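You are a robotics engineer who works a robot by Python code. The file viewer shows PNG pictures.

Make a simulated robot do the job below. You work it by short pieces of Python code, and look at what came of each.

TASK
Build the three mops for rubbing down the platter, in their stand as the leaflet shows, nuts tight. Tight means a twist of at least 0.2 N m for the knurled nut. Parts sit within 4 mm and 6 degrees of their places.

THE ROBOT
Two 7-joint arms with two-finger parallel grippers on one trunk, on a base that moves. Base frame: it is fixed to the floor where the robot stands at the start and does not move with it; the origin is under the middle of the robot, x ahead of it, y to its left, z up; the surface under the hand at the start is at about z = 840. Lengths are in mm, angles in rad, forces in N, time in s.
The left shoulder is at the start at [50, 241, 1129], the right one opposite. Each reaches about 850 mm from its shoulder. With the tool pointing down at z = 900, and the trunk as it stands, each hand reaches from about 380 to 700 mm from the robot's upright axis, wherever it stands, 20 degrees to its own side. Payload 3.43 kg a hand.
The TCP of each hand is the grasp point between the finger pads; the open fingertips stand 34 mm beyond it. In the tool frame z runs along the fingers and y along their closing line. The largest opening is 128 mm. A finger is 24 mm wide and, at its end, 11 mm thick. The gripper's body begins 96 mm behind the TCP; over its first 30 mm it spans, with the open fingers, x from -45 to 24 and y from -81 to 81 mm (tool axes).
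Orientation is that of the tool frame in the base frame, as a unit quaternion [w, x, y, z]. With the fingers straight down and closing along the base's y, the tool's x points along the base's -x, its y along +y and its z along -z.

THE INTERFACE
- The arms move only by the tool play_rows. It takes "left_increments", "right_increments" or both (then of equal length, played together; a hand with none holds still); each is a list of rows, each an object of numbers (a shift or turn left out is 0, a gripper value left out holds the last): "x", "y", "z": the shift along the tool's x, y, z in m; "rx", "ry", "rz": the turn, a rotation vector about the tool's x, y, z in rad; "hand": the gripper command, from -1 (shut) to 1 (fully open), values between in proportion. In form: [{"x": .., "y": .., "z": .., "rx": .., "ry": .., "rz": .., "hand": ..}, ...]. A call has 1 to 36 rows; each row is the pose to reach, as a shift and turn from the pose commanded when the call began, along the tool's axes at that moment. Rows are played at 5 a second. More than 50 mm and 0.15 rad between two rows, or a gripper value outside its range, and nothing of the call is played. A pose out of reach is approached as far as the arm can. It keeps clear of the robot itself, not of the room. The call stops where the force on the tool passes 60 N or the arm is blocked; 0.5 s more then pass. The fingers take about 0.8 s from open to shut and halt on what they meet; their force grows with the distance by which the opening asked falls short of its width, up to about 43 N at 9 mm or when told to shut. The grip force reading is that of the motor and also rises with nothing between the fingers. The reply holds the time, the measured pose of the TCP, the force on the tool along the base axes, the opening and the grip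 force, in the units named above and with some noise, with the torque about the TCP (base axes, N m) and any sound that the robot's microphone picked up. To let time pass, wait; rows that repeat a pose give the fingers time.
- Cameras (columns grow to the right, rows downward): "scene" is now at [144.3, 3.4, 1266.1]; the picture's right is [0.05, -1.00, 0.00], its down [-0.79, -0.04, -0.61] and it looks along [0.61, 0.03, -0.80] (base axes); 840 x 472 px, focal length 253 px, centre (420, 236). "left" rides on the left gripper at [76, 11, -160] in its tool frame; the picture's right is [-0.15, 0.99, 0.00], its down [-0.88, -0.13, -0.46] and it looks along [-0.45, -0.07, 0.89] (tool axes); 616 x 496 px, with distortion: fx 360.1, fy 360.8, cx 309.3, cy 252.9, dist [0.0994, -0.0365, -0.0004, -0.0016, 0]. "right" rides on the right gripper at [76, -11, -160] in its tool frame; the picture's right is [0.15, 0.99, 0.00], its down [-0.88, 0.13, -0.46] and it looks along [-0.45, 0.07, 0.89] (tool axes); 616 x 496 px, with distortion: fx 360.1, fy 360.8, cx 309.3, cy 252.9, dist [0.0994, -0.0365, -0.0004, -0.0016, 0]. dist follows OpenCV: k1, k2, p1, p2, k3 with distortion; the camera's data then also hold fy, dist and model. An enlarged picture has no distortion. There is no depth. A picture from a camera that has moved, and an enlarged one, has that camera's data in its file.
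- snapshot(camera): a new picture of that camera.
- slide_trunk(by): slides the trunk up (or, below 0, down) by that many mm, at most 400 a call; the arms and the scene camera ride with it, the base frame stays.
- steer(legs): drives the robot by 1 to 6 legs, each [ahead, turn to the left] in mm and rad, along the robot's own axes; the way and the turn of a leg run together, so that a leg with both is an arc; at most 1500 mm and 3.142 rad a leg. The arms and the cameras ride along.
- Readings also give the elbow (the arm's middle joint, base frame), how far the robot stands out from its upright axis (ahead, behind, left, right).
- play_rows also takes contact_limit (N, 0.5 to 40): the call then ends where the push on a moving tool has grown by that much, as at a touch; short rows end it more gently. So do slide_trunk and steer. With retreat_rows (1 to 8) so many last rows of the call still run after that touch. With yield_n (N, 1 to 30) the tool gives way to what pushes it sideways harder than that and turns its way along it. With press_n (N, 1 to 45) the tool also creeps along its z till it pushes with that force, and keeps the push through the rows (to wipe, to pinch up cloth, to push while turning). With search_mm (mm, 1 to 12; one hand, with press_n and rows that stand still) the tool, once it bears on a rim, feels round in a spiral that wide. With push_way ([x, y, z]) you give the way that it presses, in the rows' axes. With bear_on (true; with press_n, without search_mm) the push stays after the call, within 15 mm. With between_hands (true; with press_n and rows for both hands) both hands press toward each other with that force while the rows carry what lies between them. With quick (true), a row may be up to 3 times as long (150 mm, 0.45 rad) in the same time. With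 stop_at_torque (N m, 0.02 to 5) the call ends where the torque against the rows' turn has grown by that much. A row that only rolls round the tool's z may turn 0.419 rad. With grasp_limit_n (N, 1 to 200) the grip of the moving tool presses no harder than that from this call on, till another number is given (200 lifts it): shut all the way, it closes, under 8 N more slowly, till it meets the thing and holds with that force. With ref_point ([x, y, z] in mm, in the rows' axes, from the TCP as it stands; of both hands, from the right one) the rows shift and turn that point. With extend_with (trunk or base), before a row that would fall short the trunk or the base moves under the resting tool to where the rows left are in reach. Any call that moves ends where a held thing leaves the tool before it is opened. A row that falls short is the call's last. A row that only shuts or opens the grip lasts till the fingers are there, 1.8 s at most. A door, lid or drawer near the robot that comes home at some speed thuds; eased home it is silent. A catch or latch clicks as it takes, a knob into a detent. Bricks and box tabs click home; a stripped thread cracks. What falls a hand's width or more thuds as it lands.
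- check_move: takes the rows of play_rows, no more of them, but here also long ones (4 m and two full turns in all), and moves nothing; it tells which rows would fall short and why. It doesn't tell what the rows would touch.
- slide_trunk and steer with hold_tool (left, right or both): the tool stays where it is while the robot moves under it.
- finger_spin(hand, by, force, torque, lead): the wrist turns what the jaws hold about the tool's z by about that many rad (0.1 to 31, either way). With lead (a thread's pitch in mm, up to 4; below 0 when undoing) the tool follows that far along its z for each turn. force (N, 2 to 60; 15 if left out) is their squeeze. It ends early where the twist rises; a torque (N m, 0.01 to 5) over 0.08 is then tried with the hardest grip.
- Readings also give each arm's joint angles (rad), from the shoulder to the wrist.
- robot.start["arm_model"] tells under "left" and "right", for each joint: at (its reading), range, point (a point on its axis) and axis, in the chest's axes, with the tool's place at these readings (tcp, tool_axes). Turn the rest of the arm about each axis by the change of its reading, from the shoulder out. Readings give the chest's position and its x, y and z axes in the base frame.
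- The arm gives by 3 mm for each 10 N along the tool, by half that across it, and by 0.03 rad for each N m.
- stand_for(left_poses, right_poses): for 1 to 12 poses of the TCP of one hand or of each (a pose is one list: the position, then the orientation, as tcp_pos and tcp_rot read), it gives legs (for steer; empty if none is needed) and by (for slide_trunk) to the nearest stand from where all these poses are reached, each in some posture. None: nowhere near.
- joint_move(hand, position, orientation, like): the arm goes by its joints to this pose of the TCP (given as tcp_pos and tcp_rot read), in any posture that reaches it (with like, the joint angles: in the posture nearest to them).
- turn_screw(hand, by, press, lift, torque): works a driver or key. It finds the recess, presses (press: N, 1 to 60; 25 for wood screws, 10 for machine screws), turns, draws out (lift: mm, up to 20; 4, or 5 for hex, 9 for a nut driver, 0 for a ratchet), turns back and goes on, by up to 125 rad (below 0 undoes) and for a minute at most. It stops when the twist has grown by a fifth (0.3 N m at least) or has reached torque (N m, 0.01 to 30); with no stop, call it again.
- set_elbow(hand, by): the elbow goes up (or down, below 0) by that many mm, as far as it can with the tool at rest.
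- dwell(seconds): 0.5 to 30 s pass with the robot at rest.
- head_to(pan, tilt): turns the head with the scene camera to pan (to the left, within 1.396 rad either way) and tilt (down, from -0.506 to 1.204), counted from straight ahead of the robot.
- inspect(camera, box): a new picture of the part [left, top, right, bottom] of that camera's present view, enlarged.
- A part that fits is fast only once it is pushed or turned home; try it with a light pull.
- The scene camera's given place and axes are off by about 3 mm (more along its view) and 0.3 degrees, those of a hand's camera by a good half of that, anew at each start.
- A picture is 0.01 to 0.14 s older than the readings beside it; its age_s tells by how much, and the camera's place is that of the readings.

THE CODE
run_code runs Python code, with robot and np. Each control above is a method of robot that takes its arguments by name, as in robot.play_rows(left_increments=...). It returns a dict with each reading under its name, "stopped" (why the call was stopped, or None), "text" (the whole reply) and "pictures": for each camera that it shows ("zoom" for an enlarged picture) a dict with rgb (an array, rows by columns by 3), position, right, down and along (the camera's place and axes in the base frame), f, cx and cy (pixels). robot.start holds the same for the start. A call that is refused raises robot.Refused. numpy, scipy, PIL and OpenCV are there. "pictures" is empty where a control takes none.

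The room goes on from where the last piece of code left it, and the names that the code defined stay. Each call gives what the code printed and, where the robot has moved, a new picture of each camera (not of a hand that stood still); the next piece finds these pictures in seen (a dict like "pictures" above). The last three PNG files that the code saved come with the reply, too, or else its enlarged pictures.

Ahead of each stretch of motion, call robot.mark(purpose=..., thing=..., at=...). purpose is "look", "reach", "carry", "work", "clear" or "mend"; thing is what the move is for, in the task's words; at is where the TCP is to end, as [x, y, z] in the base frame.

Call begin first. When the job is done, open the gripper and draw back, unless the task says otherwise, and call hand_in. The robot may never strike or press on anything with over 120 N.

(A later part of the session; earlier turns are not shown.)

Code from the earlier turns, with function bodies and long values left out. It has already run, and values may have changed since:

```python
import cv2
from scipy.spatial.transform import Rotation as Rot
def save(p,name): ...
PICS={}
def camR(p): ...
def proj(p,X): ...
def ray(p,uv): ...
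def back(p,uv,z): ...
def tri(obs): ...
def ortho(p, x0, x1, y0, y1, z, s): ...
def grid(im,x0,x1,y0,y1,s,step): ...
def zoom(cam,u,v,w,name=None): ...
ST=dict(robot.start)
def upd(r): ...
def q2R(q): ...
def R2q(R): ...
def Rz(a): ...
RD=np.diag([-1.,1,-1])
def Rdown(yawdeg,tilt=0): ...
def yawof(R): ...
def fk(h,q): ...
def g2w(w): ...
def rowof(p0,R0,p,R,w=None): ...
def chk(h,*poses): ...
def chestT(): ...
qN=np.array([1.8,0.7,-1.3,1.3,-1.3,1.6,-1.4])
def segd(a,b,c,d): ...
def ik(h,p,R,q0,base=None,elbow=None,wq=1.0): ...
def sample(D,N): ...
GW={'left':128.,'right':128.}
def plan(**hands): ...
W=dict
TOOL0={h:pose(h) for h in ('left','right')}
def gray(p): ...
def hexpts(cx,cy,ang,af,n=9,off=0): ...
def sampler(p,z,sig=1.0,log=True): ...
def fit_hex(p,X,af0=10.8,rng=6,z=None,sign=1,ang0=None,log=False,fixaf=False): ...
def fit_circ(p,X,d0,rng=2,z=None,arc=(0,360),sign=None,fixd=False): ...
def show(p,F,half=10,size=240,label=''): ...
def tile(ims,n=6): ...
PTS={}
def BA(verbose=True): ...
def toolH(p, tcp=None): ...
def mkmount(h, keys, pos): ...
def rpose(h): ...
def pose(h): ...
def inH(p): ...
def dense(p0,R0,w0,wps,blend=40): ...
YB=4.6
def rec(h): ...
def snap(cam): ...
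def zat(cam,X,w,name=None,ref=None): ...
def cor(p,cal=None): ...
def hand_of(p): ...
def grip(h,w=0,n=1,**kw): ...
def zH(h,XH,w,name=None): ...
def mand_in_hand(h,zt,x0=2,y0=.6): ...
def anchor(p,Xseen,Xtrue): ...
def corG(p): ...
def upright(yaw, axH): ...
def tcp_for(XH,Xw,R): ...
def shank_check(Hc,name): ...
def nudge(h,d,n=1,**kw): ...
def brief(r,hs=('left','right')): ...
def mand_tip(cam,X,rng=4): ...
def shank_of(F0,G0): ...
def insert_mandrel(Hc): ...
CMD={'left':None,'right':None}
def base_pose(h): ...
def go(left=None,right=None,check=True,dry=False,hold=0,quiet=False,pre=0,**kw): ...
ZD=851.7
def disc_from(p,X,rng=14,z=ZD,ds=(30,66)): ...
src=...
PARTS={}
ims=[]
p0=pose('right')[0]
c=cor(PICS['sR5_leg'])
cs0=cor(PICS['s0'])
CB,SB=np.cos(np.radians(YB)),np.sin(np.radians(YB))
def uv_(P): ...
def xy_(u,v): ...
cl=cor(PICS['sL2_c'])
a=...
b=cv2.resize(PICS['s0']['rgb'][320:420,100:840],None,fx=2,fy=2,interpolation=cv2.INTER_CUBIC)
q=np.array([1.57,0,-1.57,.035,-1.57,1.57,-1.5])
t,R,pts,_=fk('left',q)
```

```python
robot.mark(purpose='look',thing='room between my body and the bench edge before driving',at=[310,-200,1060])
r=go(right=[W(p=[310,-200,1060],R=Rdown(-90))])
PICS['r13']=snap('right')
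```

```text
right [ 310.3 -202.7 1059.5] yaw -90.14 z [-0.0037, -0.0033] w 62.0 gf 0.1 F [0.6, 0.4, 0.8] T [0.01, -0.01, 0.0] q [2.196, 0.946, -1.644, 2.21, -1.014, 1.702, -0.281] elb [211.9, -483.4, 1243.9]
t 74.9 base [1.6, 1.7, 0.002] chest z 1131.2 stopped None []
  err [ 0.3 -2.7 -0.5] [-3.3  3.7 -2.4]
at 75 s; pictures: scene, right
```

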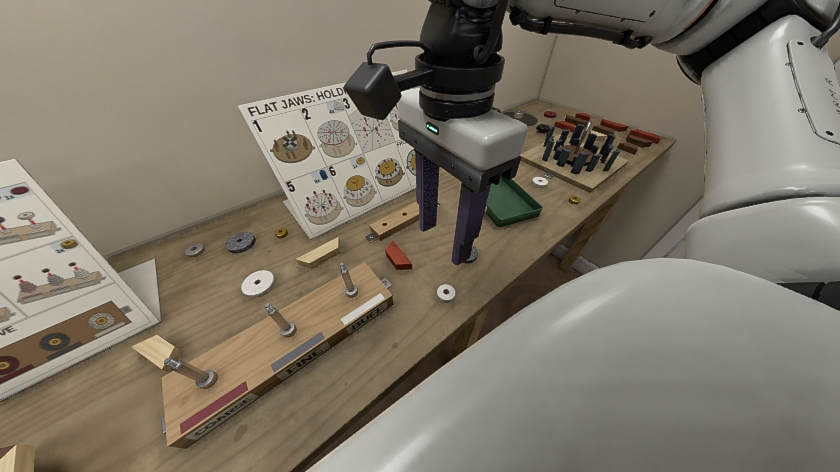

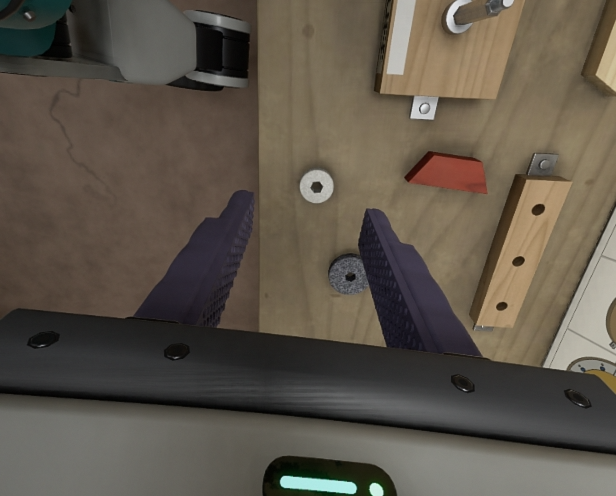

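```python
c=cor(PICS['r13'])
for nm,q in dict(knee_front=(248,60),knee_out=(205,88),knee_in=(205,12),hip_out=(0,74),hip_out2=(120,80),teal=(30,58)).items():
    print(nm,[(z,back(c,q,z)[:2].round().tolist()) for z in (0,250,463,650,800)])
print(tri([(c,(222,88)),(cor(PICS['r0']),(378,42))]),tri([(c,(245,24)),(cor(PICS['r0']),(440,45))]))
a=zoom('right',135,70,270); save(a,'a.png')
```

```text
knee_front [(0, [119.0, -147.0]), (250, [156.0, -143.0]), (463, [188.0, -139.0]), (650, [216.0, -136.0]), (800, [239.0, -133.0])]
knee_out [(0, [-5.0, -240.0]), (250, [58.0, -217.0]), (463, [111.0, -197.0]), (650, [158.0, -179.0]), (800, [196.0, -165.0])]
knee_in [(0, [-4.0, -53.0]), (250, [59.0, -68.0]), (463, [112.0, -81.0]), (650, [159.0, -92.0]), (800, [197.0, -101.0])]
hip_out [(0, [-583.0, -302.0]), (250, [-402.0, -266.0]), (463, [-247.0, -235.0]), (650, [-112.0, -208.0]), (800, [-3.0, -186.0])]
hip_out2 [(0, [-251.0, -260.0]), (250, [-137.0, -233.0]), (463, [-41.0, -209.0]), (650, [44.0, -189.0]), (800, [112.0, -172.0])]
teal [(0, [-491.0, -245.0]), (250, [-329.0, -221.0]), (463, [-190.0, -200.0]), (650, [-69.0, -182.0]), (800, [29.0, -167.0])]
(array([ 183.55, -192.91,  570.49]), [array([11.5,  9.3]), array([  9.7, -12.5])]) (array([189.32, -89.66, 521.81]), [array([-0.2, -0.1]), array([-0.1,  0.2])])
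at 75 s; pictures: a.png
```

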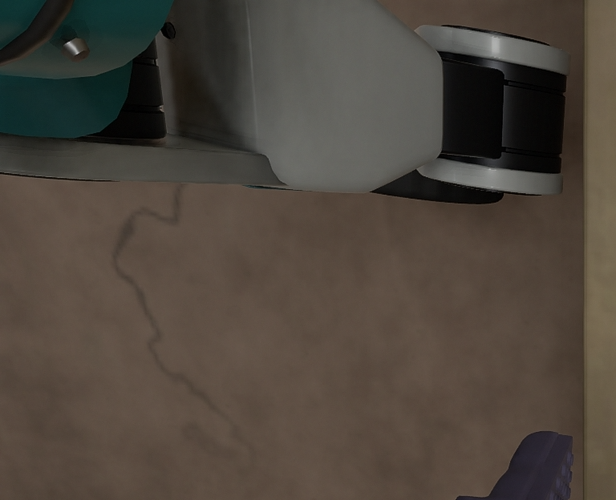

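```python
def P7(p,yaw): return [float(x) for x in p]+R2q(Rdown(yaw))
ZG=878.
tg={'w1':[742,173,ZG],'Ga':[707,81,ZG],'Nb':[684,-6,ZG],'Wa':[559,69,ZG],'h1':[391.6,152,925],'h1u':[391.6,152,1015],'h2':[401,37,925],'h2u':[401,37,1015],'h3':[410,-78,925],'h3u':[410,-78,1015]}
print(robot.stand_for(left_poses=[P7(v,4.6) for v in tg.values()])['text'])
print(robot.stand_for(left_poses=[P7(tg[k],4.6) for k in ['w1','h1','h1u']])['text'])
for hd in (-25,-32,-40):
    print('heading',hd)
    for h,keys in(('left',tg),('right',['h1','h2','h3','h3u'])):
        for k in keys:
            q,e,pts,m=ik(h,tg[k],Rdown(4.6 if h=='left' else -55),qN,base=(1.6,1.7,np.radians(hd),1130),elbow=1170); print('  ',h,k,q,round(e,1),pts[3].round(),round(m,2))
```

```text
legs: [[0.0, -1.047]]
by: -200.0
legs: [[0.0, -0.524]]
by: 0.0
heading -25
   left w1 [ 1.73  0.64 -2.21  0.61 -1.05  1.38 -2.75] 0.1 [ 454.  247. 1160.] 0.25
   left Ga [ 1.74  0.61 -2.05  0.86 -1.21  1.38 -2.44] 0.0 [ 455.  237. 1165.] 0.51
   left Nb [ 1.72  0.44 -2.04  0.84 -1.19  1.37 -2.3 ] 0.0 [ 457.  185. 1165.] 0.53
   left Wa [ 1.8   0.94 -1.93  1.71 -1.46  1.38 -1.89] 0.0 [ 426.  333. 1168.] 0.62
   left h1 [ 2.18  1.4  -2.08  2.43 -1.44  1.56 -1.62] 0.0 [ 334.  447. 1162.] 0.08
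   left h1u [ 2.01  1.35 -1.54  2.34 -1.18  1.83 -1.59] 0.0 [ 345.  437. 1167.] 0.17
   left h2 [ 1.78  0.95 -1.69  2.24 -1.44  1.54 -1.35] 0.0 [ 425.  337. 1169.] 0.27
   left h2u [ 1.74  0.91 -1.33  2.16 -1.26  1.82 -1.32] 0.0 [ 430.  325. 1170.] 0.18
   left h3 [ 1.72  0.56 -1.64  1.92 -1.45  1.53 -1.27] 0.0 [ 456.  219. 1170.] 0.47
   left h3u [ 1.7   0.52 -1.33  1.85 -1.37  1.83 -1.26] 0.0 [ 457.  208. 1171.] 0.18
   right h1 [ 1.68 -0.37 -1.57  1.36 -1.47  1.37 -0.88] 88.4 [ 254. -237. 1161.] 0.03
   right h2 [ 1.68 -0.37 -1.58  1.21 -1.46  1.55 -1.04] 8.3 [ 254. -237. 1160.] 0.03
   right h3 [ 1.7  -0.08 -1.62  1.4  -1.43  1.53 -1.15] 0.0 [ 240. -326. 1170.] 0.32
   right h3u [ 1.69 -0.12 -1.31  1.32 -1.51  1.84 -1.16] 0.0 [ 243. -315. 1171.] 0.17
heading -32
   left w1 [ 1.8   0.93 -2.13  0.87 -1.22  1.38 -2.64] 0.0 [ 465.  278. 1164.] 0.36
   left Ga [ 1.78  0.87 -2.03  1.08 -1.3   1.38 -2.35] 0.0 [ 470.  259. 1166.] 0.53
   left Nb [ 1.75  0.7  -1.99  1.07 -1.3   1.38 -2.19] 0.0 [ 479.  208. 1167.] 0.57
   left Wa [ 1.89  1.14 -2.02  1.83 -1.48  1.39 -1.85] 0.0 [ 436.  338. 1167.] 0.55
   left h1 [ 0.72  1.68 -0.61  2.48 -1.41  1.58 -1.66] 9.1 [ 334.  443. 1157.] 0.03
   left h1u [ 2.    1.55 -1.46  2.42 -1.14  1.91 -1.56] 0.1 [ 355.  430. 1143.] 0.09
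   left h2 [ 1.86  1.14 -1.76  2.35 -1.44  1.54 -1.3 ] 0.0 [ 438.  335. 1168.] 0.16
   left h2u [ 1.8   1.09 -1.35  2.26 -1.21  1.82 -1.28] 0.0 [ 444.  323. 1170.] 0.19
   left h3 [ 1.74  0.73 -1.66  2.04 -1.45  1.53 -1.2 ] 0.0 [ 478.  215. 1169.] 0.47
   left h3u [ 1.71  0.69 -1.33  1.97 -1.34  1.83 -1.18] 0.0 [ 479.  203. 1171.] 0.18
   right h1 [ 1.69 -0.37 -1.57  1.44 -1.48  1.3  -0.93] 118.7 [ 223. -266. 1162.] 0.03
   right h2 [ 1.68 -0.37 -1.57  1.29 -1.46  1.48 -1.07] 40.1 [ 223. -266. 1161.] 0.03
   right h3 [ 1.71 -0.24 -1.62  1.25 -1.42  1.53 -1.25] 0.0 [ 215. -306. 1170.] 0.16
   right h3u [ 1.69 -0.28 -1.3   1.17 -1.55  1.84 -1.27] 0.0 [ 217. -295. 1171.] 0.12
heading -40
   left w1 [ 1.93  1.2  -2.2   1.05 -1.31  1.39 -2.58] 0.0 [ 471.  293. 1164.] 0.36
   left Ga [ 1.88  1.13 -2.1   1.25 -1.37  1.38 -2.3 ] 0.0 [ 480.  272. 1166.] 0.47
   left Nb [ 1.81  0.97 -2.02  1.27 -1.37  1.38 -2.11] 0.0 [ 496.  222. 1167.] 0.55
   left Wa [ 2.19  1.38 -2.32  1.95 -1.52  1.41 -1.83] 0.0 [ 441.  341. 1162.] 0.25
   left h1 [ 1.24  1.91 -1.15  2.48 -1.36  1.57 -1.77] 28.6 [ 325.  434. 1166.] 0.03
   left h1u [ 1.31  1.88 -0.76  2.48 -1.06  1.83 -1.66] 3.6 [ 330.  432. 1165.] 0.03
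   left h2 [ 2.09  1.36 -1.98  2.47 -1.43  1.55 -1.28] 0.0 [ 446.  334. 1164.] 0.04
   left h2u [ 1.95  1.31 -1.46  2.37 -1.15  1.82 -1.24] 0.0 [ 454.  321. 1168.] 0.14
   left h3 [ 1.78  0.93 -1.7   2.18 -1.44  1.54 -1.13] 0.0 [ 498.  209. 1169.] 0.33
   left h3u [ 1.74  0.89 -1.34  2.1  -1.29  1.82 -1.11] 0.0 [ 500.  197. 1170.] 0.18
   right h1 [ 1.69 -0.37 -1.57  1.53 -1.48  1.23 -0.98] 151.9 [ 183. -294. 1163.] 0.03
   right h2 [ 1.69 -0.37 -1.57  1.38 -1.46  1.39 -1.12] 75.4 [ 183. -294. 1163.] 0.03
   right h3 [ 1.67 -0.37 -1.58  1.16 -1.47  1.55 -1.35] 9.9 [ 184. -295. 1159.] 0.03
   right h3u [ 1.93 -0.37 -1.56  1.09 -1.23  1.6  -1.41] 12.3 [ 171. -284. 1228.] 0.03
at 75 s; pictures: scene
```

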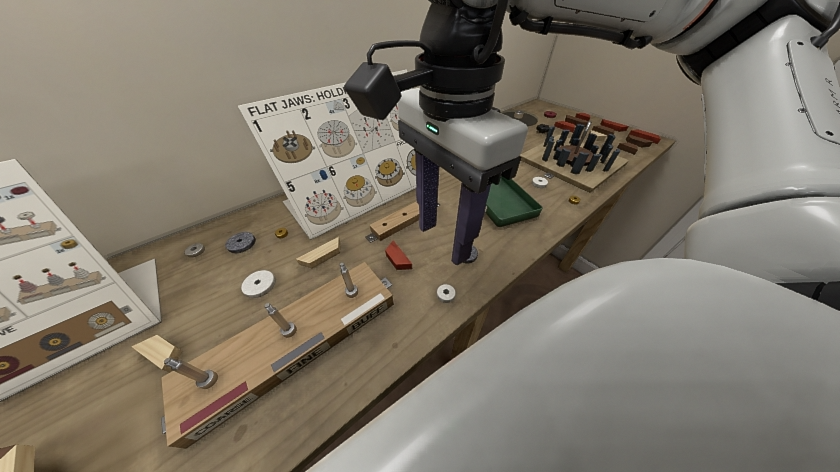

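```python
cL2=cor(PICS['sL2']); cR3=cor(PICS['sR3']); cR5=cor(PICS['sR5']); cl1=cor({**PICS['l1'],'tcp':PICS['l1_h1']['tcp']})
def onplane_v(p,uv,v):
    d=ray(p,uv); n=np.array([-SB,CB,0]); t=(v-n@p['position'])/(n@d); return p['position']+t*d
def U(P): return np.append(uv_(P),P[2]).round()
print('L leaflet bottom right',U(back(cL2,(494,239),843)),U(back(cs0,(333,194),843)),U(back(cR3,(158,321),843)))
print('L leaflet bottom left',U(back(cL2,(374,186),843)),U(back(cs0,(158,200),843)))
print('L base rear right',U(back(cL2,(521,205),843)),U(back(cR3,(154,259),843)))
A=back(cL2,(494,239),843); B=back(cs0,(158,200),843)
for nm,p,uv,v in [('top right',cL2,(546,113),uv_(A)[1]),('top right',cs0,(310,45),uv_(A)[1]),('top right',cR3,(12,158),uv_(A)[1]),('top left',cL2,(400,85),uv_(B)[1])]: print(nm,U(onplane_v(p,uv,v)))
A=back(cR3,(309,238),843); B=back(cR3,(439,178),843); print('R leaflet bottom',U(A),U(B),U(back(cs0,(455,185),843)),U(back(cs0,(621,179),843)),'rear',U(back(cR3,(283,201),843)))
print('top left',U(onplane_v(cR3,(237,103),uv_(A)[1])),U(onplane_v(cL2,(733,146),uv_(A)[1])),'top right',U(onplane_v(cR3,(408,68),uv_(B)[1])),U(onplane_v(cs0,(660,34),uv_(B)[1])))
print('wall',[U(back(cR3,q,841)) for q in [(130,250),(260,200),(470,123)]],[U(back(cL2,q,841)) for q in [(600,212),(340,130)]])
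cb=cor(PICS['sR3_b']); P=back(cb,(455,312),875); print('jig post foot',U(P)); zs=np.arange(900,1100); print('post top',zs[np.argmin([np.linalg.norm(proj(cb,[P[0],P[1],z])-(541,120)) for z in zs])])
print('jig corners',[U(back(cb,q,856)) for q in [(115,322),(352,200)]],[U(back(cor(PICS['sRz1']),q,856)) for q in [(570,288),(661,197)]])
cb=cor(PICS['sL2_b']); P=back(cb,(620,422),880); print('T key',U(P)); print('top',zs[np.argmin([np.linalg.norm(proj(cb,[P[0],P[1],z])-(592,265)) for z in zs])])
print('bowl rim',tri([(cl1,(355,193)),(cs0,(215,213))]))
```

```text
L leaflet bottom right [603. 185. 843.] [601. 192. 843.] [593. 189. 843.]
L leaflet bottom left [590. 602. 843.] [596. 609. 843.]
L base rear right [783. 189. 843.] [778. 187. 843.]
top right [ 723.  185. 1111.]
top right [ 730.  185. 1108.]
top right [ 731.  185. 1107.]
top left [ 746.  609. 1102.]
R leaflet bottom [ 623. -106.  843.] [ 618. -519.  843.] [ 623. -108.  843.] [ 629. -533.  843.] rear [ 807. -106.  843.]
top left [ 770. -106. 1107.] [ 767. -106. 1104.] top right [ 761. -519. 1109.] [ 767. -519. 1106.]
wall [array([849., 230., 841.]), array([856., -57., 841.]), array([ 850., -904.,  841.])] [array([892.,   1., 841.]), array([ 834., 1082.,  841.])]
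jig post foot [ 411. -929.  875.]
post top 976
jig corners [array([ 539., -811.,  856.]), array([  540., -1060.,   856.])] [array([ 293., -822.,  856.]), array([  291., -1059.,   856.])]
T key [496. 541. 880.]
top 961
bowl rim (array([451.44, 421.06, 908.27]), [array([-1.7,  1.4]), array([-1.1,  0.8])])
at 75 s; pictures: none, as the robot has not moved
```

```python
from scipy.spatial import cKDTree
def B3(u,v,z): x,y=xy_(np.asarray(u,float),np.asarray(v,float)); return np.stack(np.broadcast_arrays(x,y,np.asarray(z,float)),-1)
def sheet(u0,u1,v0,v1):
    t,v=np.meshgrid(np.linspace(0,1,60),np.linspace(v0,v1,85)); return B3(u0+(u1-u0)*t,v,843+264*t).reshape(-1,3)
def boxpts(u0,u1,v0,v1,z1,z0=845,st=10):
    u,v,z=np.meshgrid(np.linspace(u0,u1,max(2,int((u1-u0)/st))),np.linspace(v0,v1,max(2,int((v1-v0)/st))),np.linspace(z0,z1,max(2,int((z1-z0)/st)))); return B3(u,v,z).reshape(-1,3)
def cyl(x,y,r,z1):
    a,rr,z=np.meshgrid(np.linspace(0,6.283,40),np.linspace(0,r,max(2,int(r/8))),np.linspace(845,z1,max(2,int((z1-845)/6)))); return np.stack([x+rr*np.cos(a),y+rr*np.sin(a),z],-1).reshape(-1,3)
OB={'leafL':sheet(598,732,187,609),'leafR':sheet(623,767,-530,-106),'bowl':cyl(360,410,105,912),'tkey':boxpts(470,525,490,595,975),
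 'jig':boxpts(300,525,-1045,-820,930),'jigpost':cyl(*xy_(411,-929),6,985),'tray':boxpts(330,565,-680,-500,872),'pegs':boxpts(275,470,590,790,890),'chuck':cyl(370,1050,150,925),
 'stand':boxpts(355,455,-165,172,875)}
for n in('h1','h2','h3'): OB[n]=cyl(*PTS[n][:2],6,962)
TREE={k:cKDTree(v) for k,v in OB.items()}
def handpts(h,w):
    P=[]
    for x in np.linspace(-24,45,6):
        for y in np.linspace(-81,81,13):
            for z in (96,123,150): P.append((x,y,z,0))
    for s in(-1,1):
        for z in np.linspace(-34,96,14):
            th=11 if z<-5 else 20
            for x in(-12,12):
                for y in (w/2,w/2+th): P.append((x,s*y,z,0))
    for z in np.linspace(160,236,5): P.append((0,0,z,46))
    P.append((0,0,236,56)); P.append((-86,11 if h=='left' else -11,178,38))
    return np.array(P,float)
def clearance(h,p,R,w,pts,skip=()):
    Hp=handpts(h,w); X=p+Hp[:,:3]@(R@RD).T; rad=Hp[:,3]; lab=['hand']*len(X)
    t=np.linspace(0,1,12)[:,None]
    X=np.vstack([X,pts[3]+(pts[5]-pts[3])*t,pts[1]+(pts[3]-pts[1])*t]); rad=np.concatenate([rad,np.linspace(62,50,12),np.full(12,65)]); lab+=['fore']*12+['upper']*12
    out={}
    for k,T in TREE.items():
        if k in skip: continue
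        d=T.query(X,distance_upper_bound=200)[0]-rad; i=d.argmin(); out[k]=(d[i],lab[i])
    u=X[:,0]*CB+X[:,1]*SB; v=-X[:,0]*SB+X[:,1]*CB
    d=843-u-rad; out['wall']=(d.min(),lab[d.argmin()]); d=v+1404-rad; out['wallR']=(d.min(),lab[d.argmin()])
    return out
def simulate(h,wps,start=None,q0=None,base=None,skip=(),w0=None,n=14,elbow=None,verbose=True):
    p0,R0=start or pose(h); q=np.array(ST[h+'_joint angles']) if q0 is None else q0
    D=dense(p0,R0,GW[h] if w0 is None else w0,wps); best={}; mm=9; ee=0
    for k in np.linspace(0,len(D['s'])-1,n).astype(int):
        p,R,w=D['pos'][k],D['rot'][int(k)].as_matrix(),D['W'][k]
        q,e,pts,m=ik(h,p,R,q,base=base,elbow=elbow,wq=3); mm=min(mm,m); ee=max(ee,e)
        for o,(d,l) in clearance(h,p,R,w,pts,skip).items():
            if d<best.get(o,(1e9,))[0]: best[o]=(round(float(d)),l,p.round().tolist())
    if verbose: print(h,'ikerr %.1f margin %.2f'%(ee,mm),'q',q,'elb',pts[3].round(),{k:v for k,v in best.items() if v[0]<60})
    return q,(p,R)
def moved(h,b):
    t,R=pose(h); x,y,a=ST['robot x, y, heading']; Q=Rz(b[2]-a); return Q@(t-[x,y,0])+[b[0],b[1],0],Q@R
for hd in(-.5,-.56,-.65):
  b=(1.6,1.7,hd,1131)
  for yaw in(-8,0):
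    print(hd,yaw)
    q,st=simulate('left',[W(p=[735,140,930],R=Rdown(yaw),w=56)],start=moved('left',b),base=b)
    q,st=simulate('left',[W(p=[742,173,905]),W(p=[742,173,877])],start=st,q0=q,base=b,w0=56,n=5)
```

```text
-0.5 -8
left ikerr 0.0 margin 0.07 q [ 1.8   0.79 -1.97  0.8  -1.29  1.52 -2.8 ] elb [ 460.  261. 1176.] {'leafL': (23, 'hand', [720.0, 138.0, 945.0]), 'wall': (38, 'hand', [735.0, 140.0, 930.0])}
left ikerr 0.0 margin 0.12 q [ 1.7   0.82 -1.97  0.76 -1.28  1.42 -2.88] elb [ 460.  271. 1151.] {'leafL': (9, 'fore', [742.0, 173.0, 877.0]), 'wall': (28, 'hand', [742.0, 173.0, 877.0])}
-0.5 0
left ikerr 0.0 margin 0.07 q [ 1.8   0.78 -1.98  0.8  -1.29  1.52 -2.66] elb [ 460.  261. 1177.] {'leafL': (24, 'hand', [720.0, 138.0, 945.0]), 'wall': (43, 'hand', [735.0, 140.0, 930.0])}
left ikerr 0.0 margin 0.26 q [ 1.7   0.82 -1.98  0.76 -1.28  1.42 -2.74] elb [ 460.  270. 1152.] {'leafL': (9, 'fore', [742.0, 173.0, 877.0]), 'wall': (34, 'hand', [742.0, 173.0, 877.0])}
-0.56 -8
left ikerr 0.0 margin 0.07 q [ 1.84  0.91 -1.99  0.91 -1.31  1.51 -2.76] elb [ 465.  272. 1178.] {'leafL': (26, 'hand', [720.0, 135.0, 946.0]), 'wall': (38, 'hand', [735.0, 140.0, 930.0])}
left ikerr 0.0 margin 0.16 q [ 1.74  0.95 -2.    0.87 -1.3   1.41 -2.84] elb [ 465.  281. 1155.] {'leafL': (7, 'fore', [742.0, 173.0, 877.0]), 'wall': (28, 'hand', [742.0, 173.0, 877.0])}
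-0.56 0
left ikerr 0.0 margin 0.07 q [ 1.85  0.91 -2.    0.91 -1.31  1.51 -2.62] elb [ 465.  272. 1179.] {'leafL': (25, 'hand', [735.0, 140.0, 930.0]), 'wall': (43, 'hand', [735.0, 140.0, 930.0])}
left ikerr 0.0 margin 0.30 q [ 1.74  0.95 -2.01  0.87 -1.3   1.41 -2.71] elb [ 465.  281. 1156.] {'leafL': (7, 'fore', [742.0, 173.0, 877.0]), 'wall': (34, 'hand', [742.0, 173.0, 877.0])}
-0.65 -8
left ikerr 0.0 margin 0.07 q [ 1.92  1.09 -2.03  1.04 -1.36  1.52 -2.72] elb [ 471.  283. 1177.] {'wall': (38, 'hand', [735.0, 140.0, 930.0]), 'leafL': (28, 'hand', [735.0, 140.0, 930.0])}
left ikerr 0.0 margin 0.20 q [ 1.81  1.13 -2.05  1.   -1.34  1.41 -2.81] elb [ 469.  291. 1157.] {'leafL': (5, 'fore', [742.0, 173.0, 877.0]), 'wall': (28, 'hand', [742.0, 173.0, 877.0])}
-0.65 0
left ikerr 0.0 margin 0.07 q [ 1.92  1.09 -2.04  1.04 -1.35  1.52 -2.58] elb [ 471.  283. 1177.] {'wall': (43, 'hand', [735.0, 140.0, 930.0]), 'leafL': (25, 'hand', [735.0, 140.0, 930.0])}
left ikerr 0.0 margin 0.34 q [ 1.81  1.13 -2.06  1.   -1.34  1.41 -2.67] elb [ 469.  291. 1158.] {'leafL': (5, 'fore', [742.0, 173.0, 877.0]), 'wall': (34, 'hand', [742.0, 173.0, 877.0])}
at 75 s; pictures: none, as the robot has not moved
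```

```python
for cz in (1131,1200):
 for hd in(-.5,-.58):
  for el in (1230,1300):
    b=(1.6,1.7,hd,cz)
    q,e,pts,m=ik('left',[742,173,877],Rdown(0),np.array([2.1,.7,-2.3,.9,-.9,1.3,-2.6]),base=b,elbow=el)
    cl=clearance('left',np.array([742,173,877.]),Rdown(0),56,pts)
    print(cz,hd,el,q,round(e,1),pts[3].round(),round(m,2),cl['leafL'])
print(ST['left_joint angles'],ST['left_elbow'],ST['trunk travel left (down, up)'])
```

```text
1131 -0.5 1230 [ 1.88  0.72 -2.54  0.76 -0.83  1.27 -2.83] 0.1 [ 461.  248. 1189.] 0.03 (np.float64(14.117714245984956), 'fore')
1131 -0.5 1300 [ 1.88  0.72 -2.54  0.76 -0.83  1.27 -2.83] 0.3 [ 461.  248. 1189.] 0.03 (np.float64(14.182771381369676), 'fore')
1131 -0.58 1230 [ 1.97  0.88 -2.54  0.9  -0.94  1.26 -2.77] 0.1 [ 467.  263. 1195.] 0.03 (np.float64(11.648425707461001), 'fore')
1131 -0.58 1300 [ 1.97  0.88 -2.54  0.9  -0.95  1.25 -2.77] 0.2 [ 467.  263. 1195.] 0.03 (np.float64(11.7079050842202), 'fore')
1200 -0.5 1230 [ 1.72  0.68 -2.54  0.69 -0.77  1.16 -2.87] 0.0 [ 468.  235. 1219.] 0.03 (np.float64(17.308668084532613), 'fore')
1200 -0.5 1300 [ 1.72  0.69 -2.54  0.69 -0.77  1.16 -2.87] 0.3 [ 468.  236. 1220.] 0.03 (np.float64(17.288689905330827), 'fore')
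1200 -0.58 1230 [ 1.78  0.86 -2.51  0.84 -0.9   1.13 -2.8 ] 0.0 [ 476.  251. 1229.] 0.06 (np.float64(15.247097432622624), 'fore')
1200 -0.58 1300 [ 1.79  0.85 -2.54  0.84 -0.88  1.12 -2.81] 0.2 [ 476.  249. 1231.] 0.03 (np.float64(15.727419572048134), 'fore')
[2.347, 1.033, -1.866, 1.599, -1.162, 1.941, -2.119] [176.3, 495.5, 1253.3] [-304.0, 97.0]
at 75 s; pictures: none, as the robot has not moved
```

```python
b=(1.6,1.7,-.5,1131)
for yaw,tilt in [(0,0),(10,0),(20,0),(20,6),(30,6),(30,9),(45,6),(45,9),(60,9)]:
    R=Rdown(yaw,tilt); p=tcp_for([0,0,-34],[742,173,843.5],R)
    q,e,pts,m=ik('left',p,R,np.array([1.75,.8,-2,.9,-1.3,1.4,-2.4]),base=b)
    cl=clearance('left',p,R,56,pts); cl2=clearance('left',p+[0,-5,30],R,56,pts+[0,-5,30])
    print(yaw,tilt,q,round(e,1),pts[3].round(),round(m,2),cl['leafL'],cl['wall'],cl2['leafL'])
```

```text
0 0 [ 1.7   0.82 -1.98  0.76 -1.28  1.42 -2.74] 0.0 [ 460.  270. 1152.] 0.26 (np.float64(8.810717133996846), 'fore') (np.float64(33.515658276572026), 'hand') (np.float64(25.297921762212937), 'fore')
10 0 [ 1.7   0.82 -1.99  0.76 -1.27  1.42 -2.57] 0.0 [ 460.  270. 1153.] 0.43 (np.float64(8.856903860304726), 'fore') (np.float64(33.515658276572026), 'hand') (np.float64(13.184084058832532), 'hand')
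20 0 [ 1.71  0.82 -2.    0.76 -1.27  1.42 -2.4 ] 0.0 [ 460.  270. 1153.] 0.57 (np.float64(8.904455864843598), 'fore') (np.float64(24.621319569605703), 'hand') (np.float64(7.471507677392021), 'hand')
20 6 [ 1.77  0.91 -2.04  0.99 -1.38  1.32 -2.24] 0.0 [ 451.  297. 1163.] 0.53 (np.float64(7.843268427294076), 'hand') (np.float64(37.959786703316695), 'hand') (np.float64(9.134638198672976), 'hand')
30 6 [ 1.77  0.89 -2.05  0.98 -1.37  1.33 -2.07] 0.0 [ 453.  291. 1164.] 0.52 (np.float64(13.57842960299271), 'hand') (np.float64(26.619662225598063), 'hand') (np.float64(10.67449467652545), 'hand')
30 9 [ 1.79  0.91 -2.07  1.06 -1.44  1.3  -2.  ] 0.0 [ 450.  299. 1166.] 0.5 (np.float64(12.69060592306232), 'hand') (np.float64(32.99295486033827), 'hand') (np.float64(10.887782247863994), 'hand')
45 6 [ 1.77  0.86 -2.07  0.94 -1.36  1.35 -1.82] 0.0 [ 456.  282. 1164.] 0.5 (np.float64(15.172595267431456), 'hand') (np.float64(13.284768615958683), 'hand') (np.float64(10.03955783755761), 'hand')
45 9 [ 1.79  0.87 -2.08  1.01 -1.42  1.33 -1.75] 0.0 [ 454.  286. 1167.] 0.48 (np.float64(14.058228829890195), 'hand') (np.float64(18.657642370411736), 'hand') (np.float64(7.901305098162099), 'hand')
60 9 [ 1.78  0.82 -2.1   0.93 -1.39  1.36 -1.52] 0.0 [ 459.  272. 1167.] 0.47 (np.float64(15.41145726278603), 'hand') (np.float64(9.15118656608206), 'hand') (np.float64(16.810184676403395), 'hand')
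at 75 s; pictures: none, as the robot has not moved
```

```python
def drive(legs,**kw):
    r=upd(robot.steer(legs=legs,**kw)); CMD['left']=CMD['right']=None; brief(r); print('stands out',ST['stands out']); return r
def head(pan,tilt): upd(robot.head_to(pan=pan,tilt=tilt))
robot.mark(purpose='reach',thing='first washer',at=[742,173,876])
r=drive([[0,-0.5]])
head(.62,.85)
Rw1=Rot.from_rotvec([np.radians(3),0,0]).as_matrix()@Rdown(-2)
wps=[W(p=[680,125,985],R=Rdown(-2),w=58,b=50),W(p=[730,156,925],R=Rw1,v=25)]
q,st=simulate('left',wps)
simulate('left',[W(p=tcp_for([0,0,-34],[742,173,843],Rw1))],start=st,q0=q,w0=58,n=5)
PICS['s14']=snap('scene'); PICS['l14']=snap('left')
for n in ['h1','h2','h3']:
    G,im=mand_tip('scene',PTS[n]+[0,0,87],8); print(n,G['X']-PTS[n],G['sc'])
```

```text
left [ 539.5  116.  1128.8] yaw -3.52 z [-0.0025, 0.0012] w 81.0 gf 0.2 F [-0.5, 0.3, -0.3] T [-0.01, -0.02, -0.03] q [2.346, 1.033, -1.864, 1.599, -1.164, 1.941, -2.119] elb [394.4, 350.2, 1249.1]
right [ 175.4 -325.3 1058. ] yaw -118.76 z [-0.0017, 0.0016] w 62.0 gf 0.0 F [0.6, 1.8, 0.3] T [0.02, 0.02, 0.0] q [2.194, 0.948, -1.642, 2.211, -1.016, 1.702, -0.279] elb [-43.7, -525.8, 1248.8]
t 77.0 base [2.1, -1.9, -0.496] chest z 1131.2 stopped None []
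stands out [470.0, 280.0, 564.0, 542.0]
left ikerr 0.0 margin 0.06 q [ 1.81  0.81 -2.    0.84 -1.33  1.52 -2.69] elb [ 456.  266. 1177.] {'leafL': (16, 'hand', [730.0, 156.0, 925.0]), 'wall': (48, 'hand', [730.0, 156.0, 925.0])}
left ikerr 0.0 margin 0.24 q [ 1.7   0.79 -2.    0.73 -1.31  1.44 -2.77] elb [ 461.  258. 1152.] {'leafL': (16, 'hand', [730.0, 156.0, 925.0]), 'wall': (35, 'hand', [742.0, 171.0, 877.0])}
h1 [-0.01 -0.13 87.  ] 4.128375330860179
h2 [-0.28 -0.44 87.  ] 4.533758796696442
h3 [-0.29 -0.04 87.  ] 4.718595800441802
at 79 s; pictures: scene, right, left, 363_zoom.png, 365_zoom.png, 367_zoom.png
```

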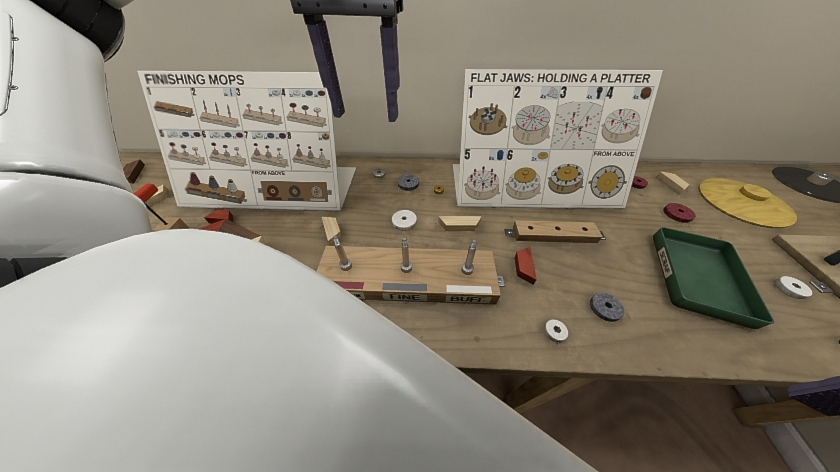

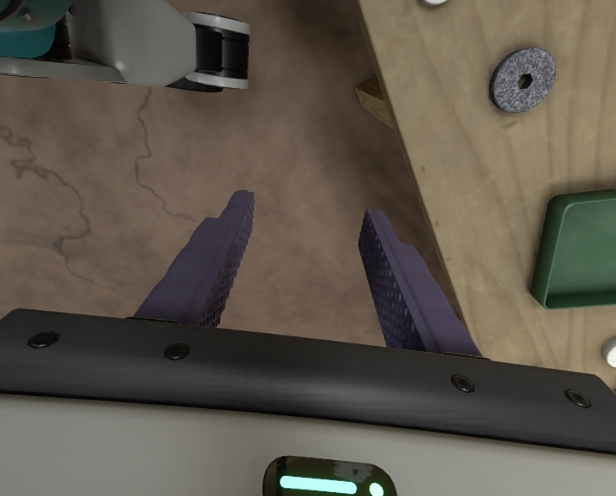

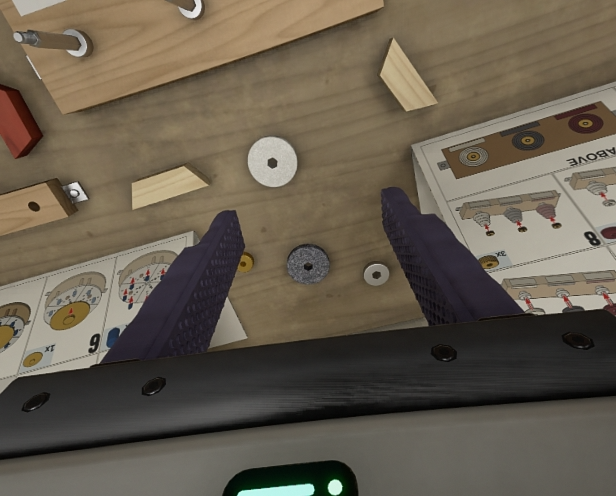

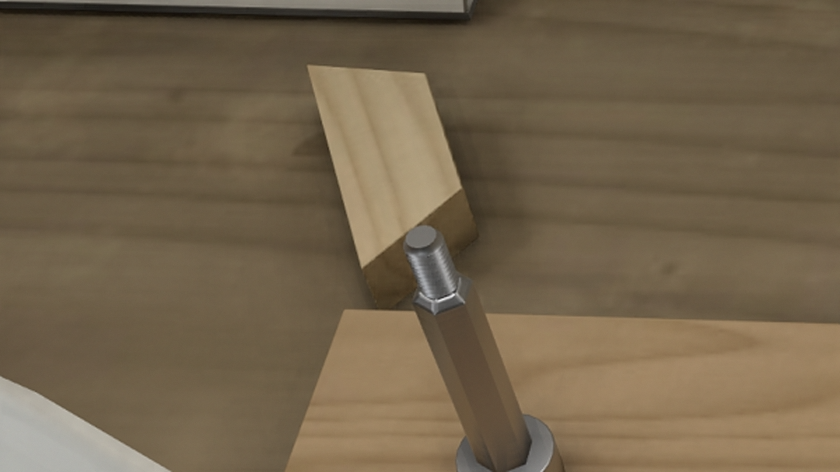

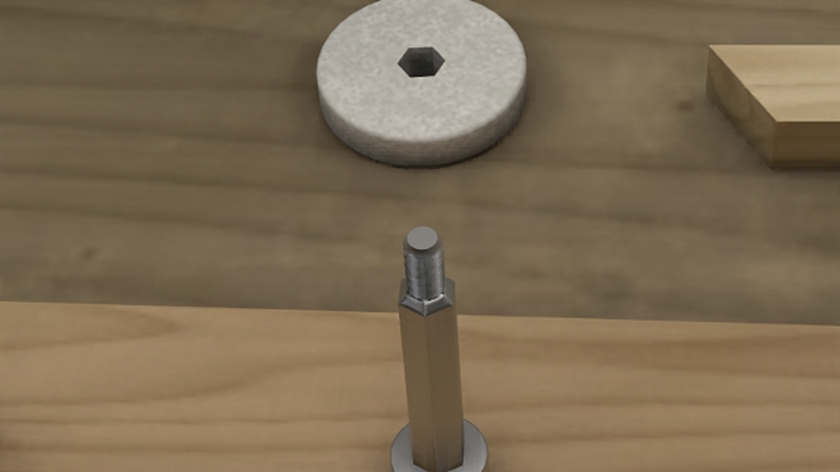

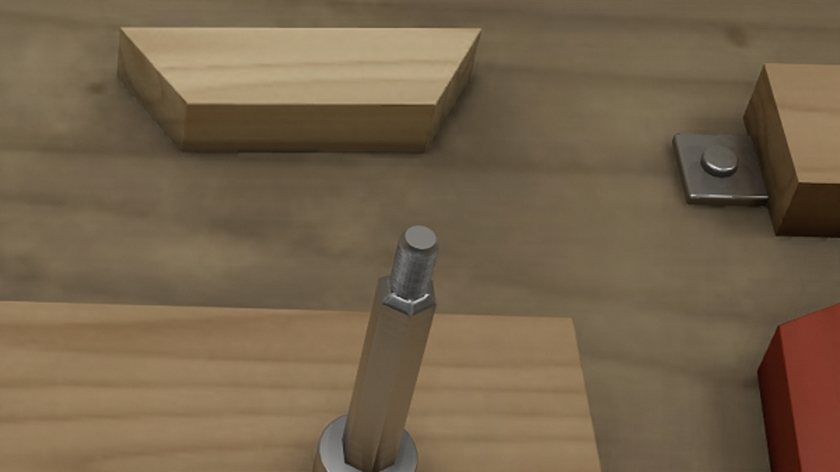

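```python
Rw1=Rot.from_rotvec([np.radians(3),0,0]).as_matrix()@Rdown(1)
wps=[W(p=[675,120,985],R=Rdown(1),w=58,b=50),W(p=[734,152,915],R=Rw1,v=25)]
q,st=simulate('left',wps)
simulate('left',[W(p=tcp_for([0,0,-34],[742,173,843],Rw1))],start=st,q0=q,w0=58,n=5)
r=go(left=wps,hold=1)
p=zat('left',[742,173,848.7],130,'l15_w1'); c=cor(p); F=fit_hex(c,[742,173,848.7],12); print(F)
a=zH('left',[0,29,-34],90,'l15_f1'); b=zH('left',[0,-29,-34],90,'l15_f2')
save(tile([a['rgb'],b['rgb'],p['rgb'],show(c,F,22,496)],2),'a.png')
s=zat('scene',[740,200,1000],200); save(s,'b.png')
```

```text
left ikerr 0.0 margin 0.06 q [ 1.78  0.78 -2.    0.8  -1.32  1.5  -2.65] elb [ 459.  259. 1172.] {'leafL': (23, 'hand', [734.0, 152.0, 915.0]), 'wall': (44, 'hand', [734.0, 152.0, 915.0])}
left ikerr 0.0 margin 0.29 q [ 1.7   0.79 -2.    0.73 -1.31  1.44 -2.71] elb [ 461.  258. 1153.] {'leafL': (21, 'fore', [742.0, 171.0, 877.0]), 'wall': (35, 'hand', [742.0, 171.0, 877.0])}
left [736.3 152.4 914.7] yaw 1.01 z [-0.0004, 0.0496] w 57.9 gf 0.1 F [-0.1, 0.1, -0.2] T [0.02, 0.01, 0.0] q [1.772, 0.775, -1.977, 0.777, -1.325, 1.513, -2.66] elb [459.5, 257.4, 1167.8]
t 81.4 base [2.1, -1.9, -0.496] chest z 1130.8 stopped None []
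  err [ 2.3  0.4 -0.3] [-2.8  0.4  0.1]
{'X': array([739.53, 172.69, 848.7 ]), 'ang': np.float64(2.8714739879210143), 'af': np.float64(11.958258217060257), 'sc': np.float64(7.883766021591208)}
at 81 s; pictures: scene, left, a.png, b.png
```

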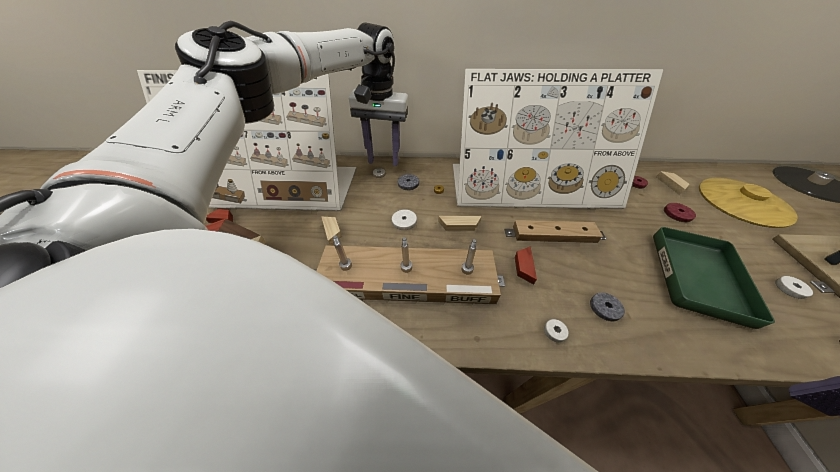

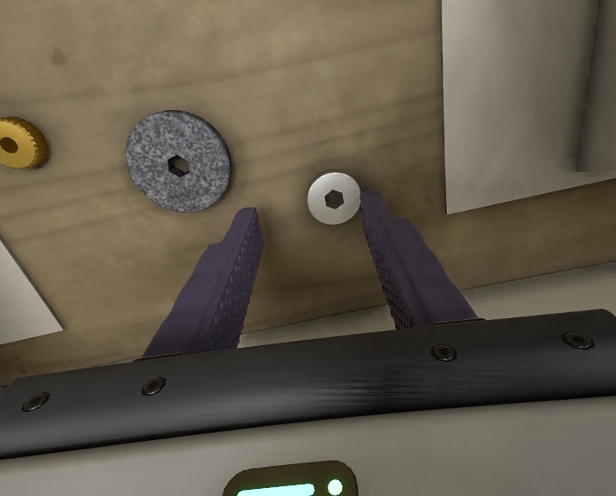

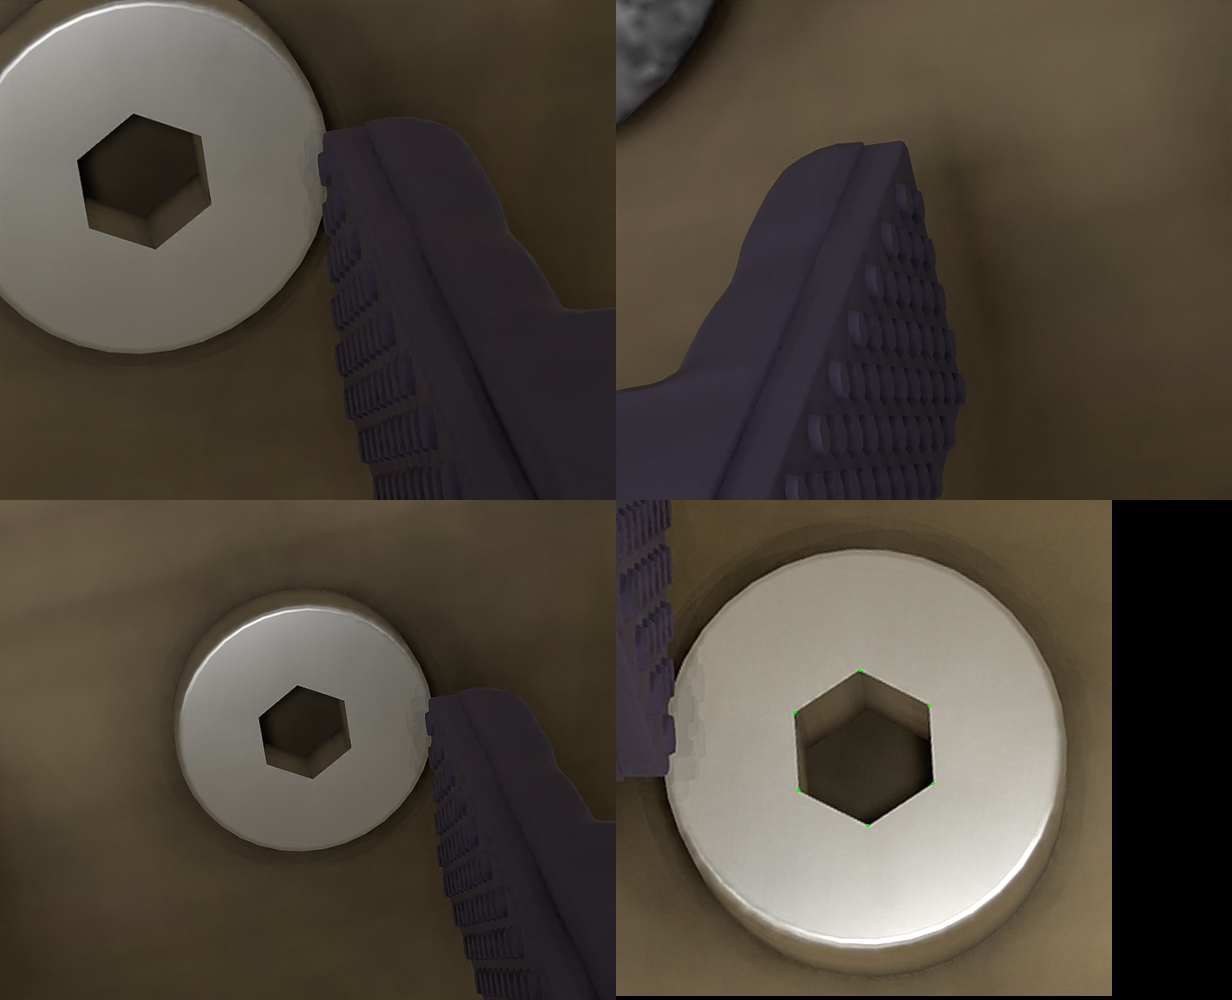

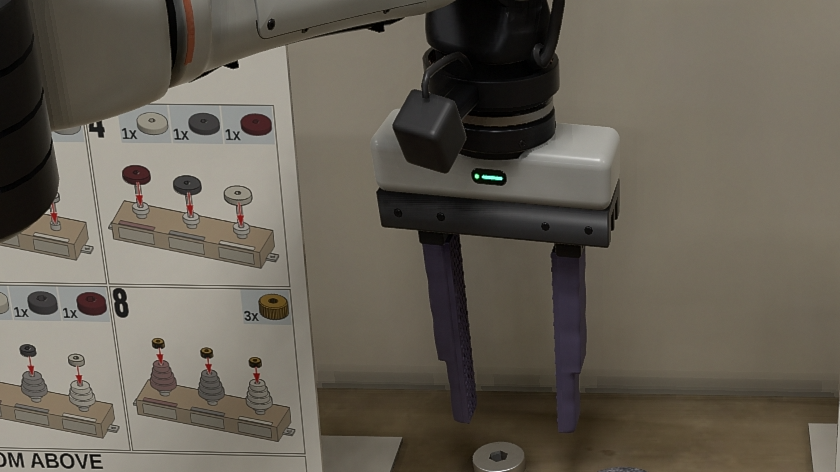

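```python
f1=back(inH(PICS['l15_f1']),(325,131),-34); f2=back(inH(PICS['l15_f2']),(288,142),-34); print(f1,f2)
FC={'right':np.array([1.0,.7,-34]),'left':np.array([(f1[0]+f2[0])/2+11.8,(f1[1]+f2[1])/2,-34])}; print(FC)
def hex_in_hand(h,zt,x0=None,rng=4,sign=1,wz=110):
    X=np.array([FC[h][0] if x0 is None else x0,FC[h][1],zt]); a=inH(zH(h,X,wz))
    F=fit_hex(a,X,12,rng=rng,sign=sign); return F,show(a,F,16,320)
tp=tcp_for(FC['left'],[F['X'][0],F['X'][1],843.2],Rw1)
r=go(left=[W(p=tp+[0,0,20],R=Rw1,v=14,b=12),W(p=tp,v=10)])
t,R=pose('left'); zt=((R@RD).T@(F['X']-t))[2]
G,im=hex_in_hand('left',zt); print(zt,G)
if abs(G['X'][1]-FC['left'][1])<4 and abs(G['X'][0]-FC['left'][0])<5 and not r['stopped']:
    r=grip('left',0,grasp_limit_n=22); brief(r,['left'])
    G,im2=hex_in_hand('left',zt); print(G); save(tile([im,im2]),'a.png')
```

```text
[ -9.94  31.16 -34.  ] [ -9.58 -28.49 -34.  ]
{'right': array([  1. ,   0.7, -34. ]), 'left': array([  2.04,   1.34, -34.  ])}
left [738.9 171.6 878.8] yaw 1.15 z [-0.0002, 0.0585] w 57.9 gf 0.1 F [0.6, 0.3, -0.1] T [0.0, -0.01, 0.0] q [1.703, 0.803, -1.977, 0.777, -1.335, 1.447, -2.684] elb [462.7, 263.8, 1153.1]
t 82.8 base [2.1, -1.9, -0.496] chest z 1130.7 stopped None []
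  err [1.38 2.06 1.72] [6.2 0.1 2.5]
-30.112235508602872 {'X': array([  2.21,   0.33, -30.11]), 'ang': np.float64(2.97809255033512), 'af': np.float64(11.999099141200201), 'sc': np.float64(7.70300568394982)}
left [736.9 170.7 879.3] yaw 0.99 z [0.0005, 0.0565] w 34.9 gf 19.8 F [0.0, 1.0, -0.7] T [0.0, 0.0, 0.04] q [1.705, 0.806, -1.977, 0.784, -1.337, 1.445, -2.679] elb [459.0, 265.9, 1154.7]
t 84.2 base [2.1, -1.9, -0.496] chest z 1130.7 stopped None []
{'X': array([  2.81,   1.42, -30.11]), 'ang': np.float64(3.0951283006413135), 'af': np.float64(11.995200547195148), 'sc': np.float64(7.683869606152059)}
at 84 s; pictures: scene, left, a.png
```

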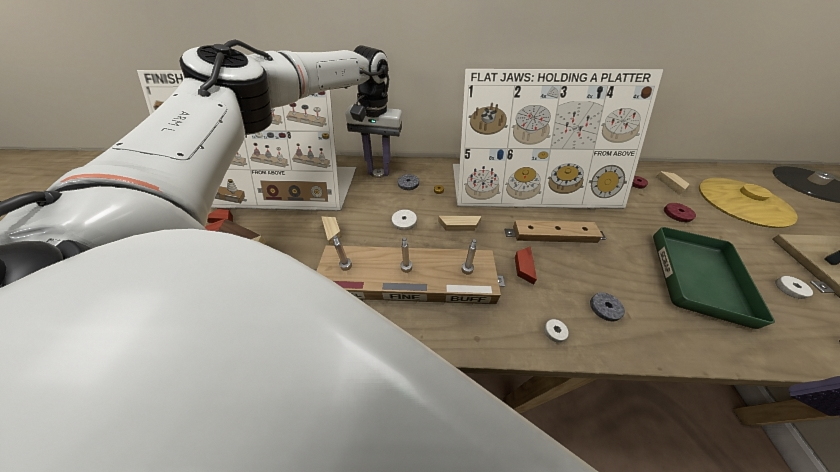

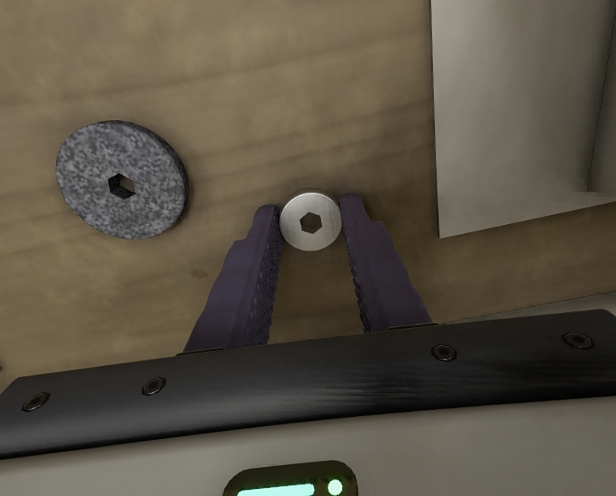

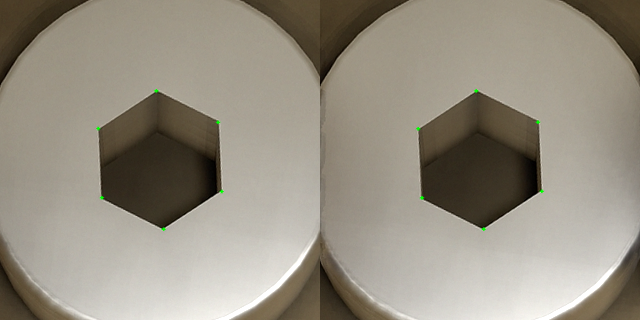

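```python
s=zat('scene',[740,173,850],60); save(s,'a.png')
a=zH('left',[2,1,-32],100); save(a,'b.png')
```

```text
at 84 s; pictures: a.png, b.png
```

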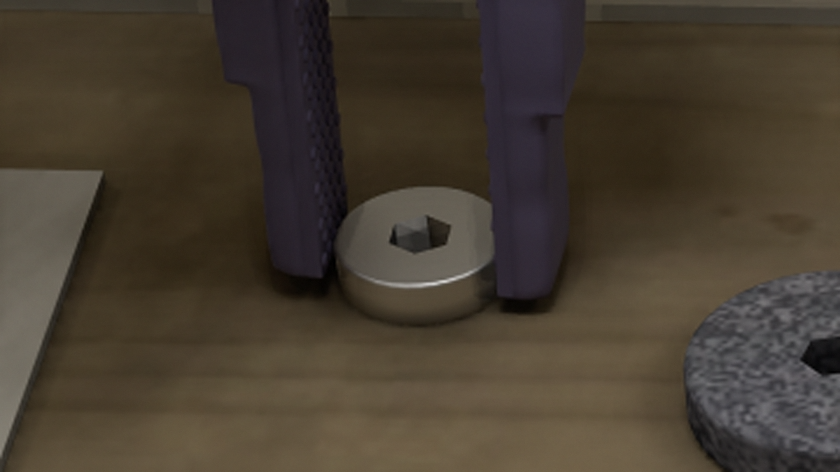

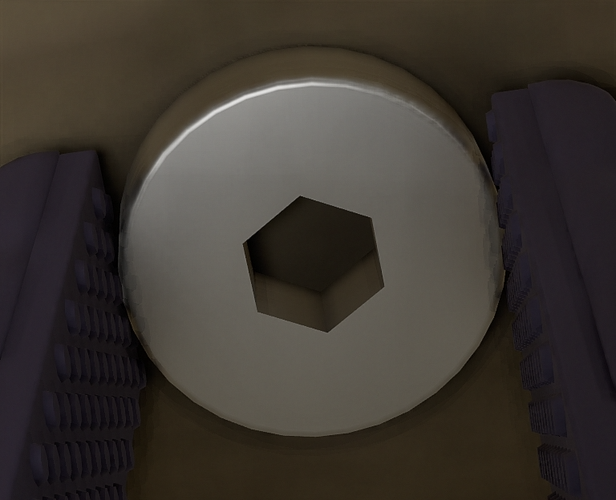

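```python
ZT=961.6; HEXANG=4.7
TIP={n:np.array([PTS[n][0]-.3,PTS[n][1]-.1,ZT]) for n in('h1','h2','h3')}
HELD={'left':dict(X=G['X'].copy(),ang=G['ang'],th=9.5,D=36,name='w1')}
def hover_pose(h,n,yaw,off=None,up=18):
    P=HELD[h]; R=Rdown(yaw); o=np.array([P['D']/2+10,0,0]) if off is None else np.array(off,float)
    return tcp_for(P['X']-[0,0,P['th']],TIP[n]+Rz(np.radians(yaw))@o+[0,0,up],R),R
def place_yaw(h,pref):
    y=HEXANG-HELD[h]['ang']; return y+60*np.round((pref-y)/60)
yw=place_yaw('left',0); hp,R=hover_pose('left','h2',yw)
p0=pose('left')[0]
wps=[W(p=p0+[0,0,14],v=10,b=8),W(p=[733,150,917],v=22,b=20),W(p=[640,105,1015],R=R,b=60),W(p=hp,R=R)]
simulate('left',wps)
robot.mark(purpose='carry',thing='first washer onto the FINE mandrel',at=[399,36,926])
r=go(left=wps,hold=1)
G2,im=hex_in_hand('left',HELD['left']['X'][2]); print(G2)
Ft,im2=mand_tip('left',TIP['h2'],5); print(Ft)
save(tile([im,im2]),'a.png')
```

```text
left ikerr 0.0 margin 0.32 q [ 2.2   1.   -1.85  2.12 -1.16  1.61 -1.53] elb [ 412.  336. 1234.] {'leafL': (20, 'hand', [735.0, 159.0, 906.0]), 'wall': (40, 'hand', [737.0, 171.0, 879.0]), 'h2': (24, 'hand', [426.0, 36.0, 1019.0])}
left [ 425.5   35.7 1018.7] yaw 1.51 z [0.0002, 0.0016] w 34.9 gf 20.8 F [-0.8, 0.1, -0.3] T [-0.02, -0.01, 0.01] q [2.197, 1.0, -1.862, 2.129, -1.162, 1.609, -1.527] elb [411.9, 333.5, 1238.0]
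t 87.5 base [2.1, -1.9, -0.496] chest z 1133.3 stopped None []
  err [-0.6  -0.51 -0.51] [ 1.6 -0.2 -1.7]
{'X': array([ -1.99,  -3.33, -30.11]), 'ang': np.float64(-25.437410264235268), 'af': np.float64(12.829945505108245), 'sc': np.float64(0.8591639485208193)}
{'X': array([399.62,  36.8 , 961.6 ]), 'd': 6, 'sc': np.float64(8.529954733771905)}
at 88 s; pictures: scene, left, a.png
```

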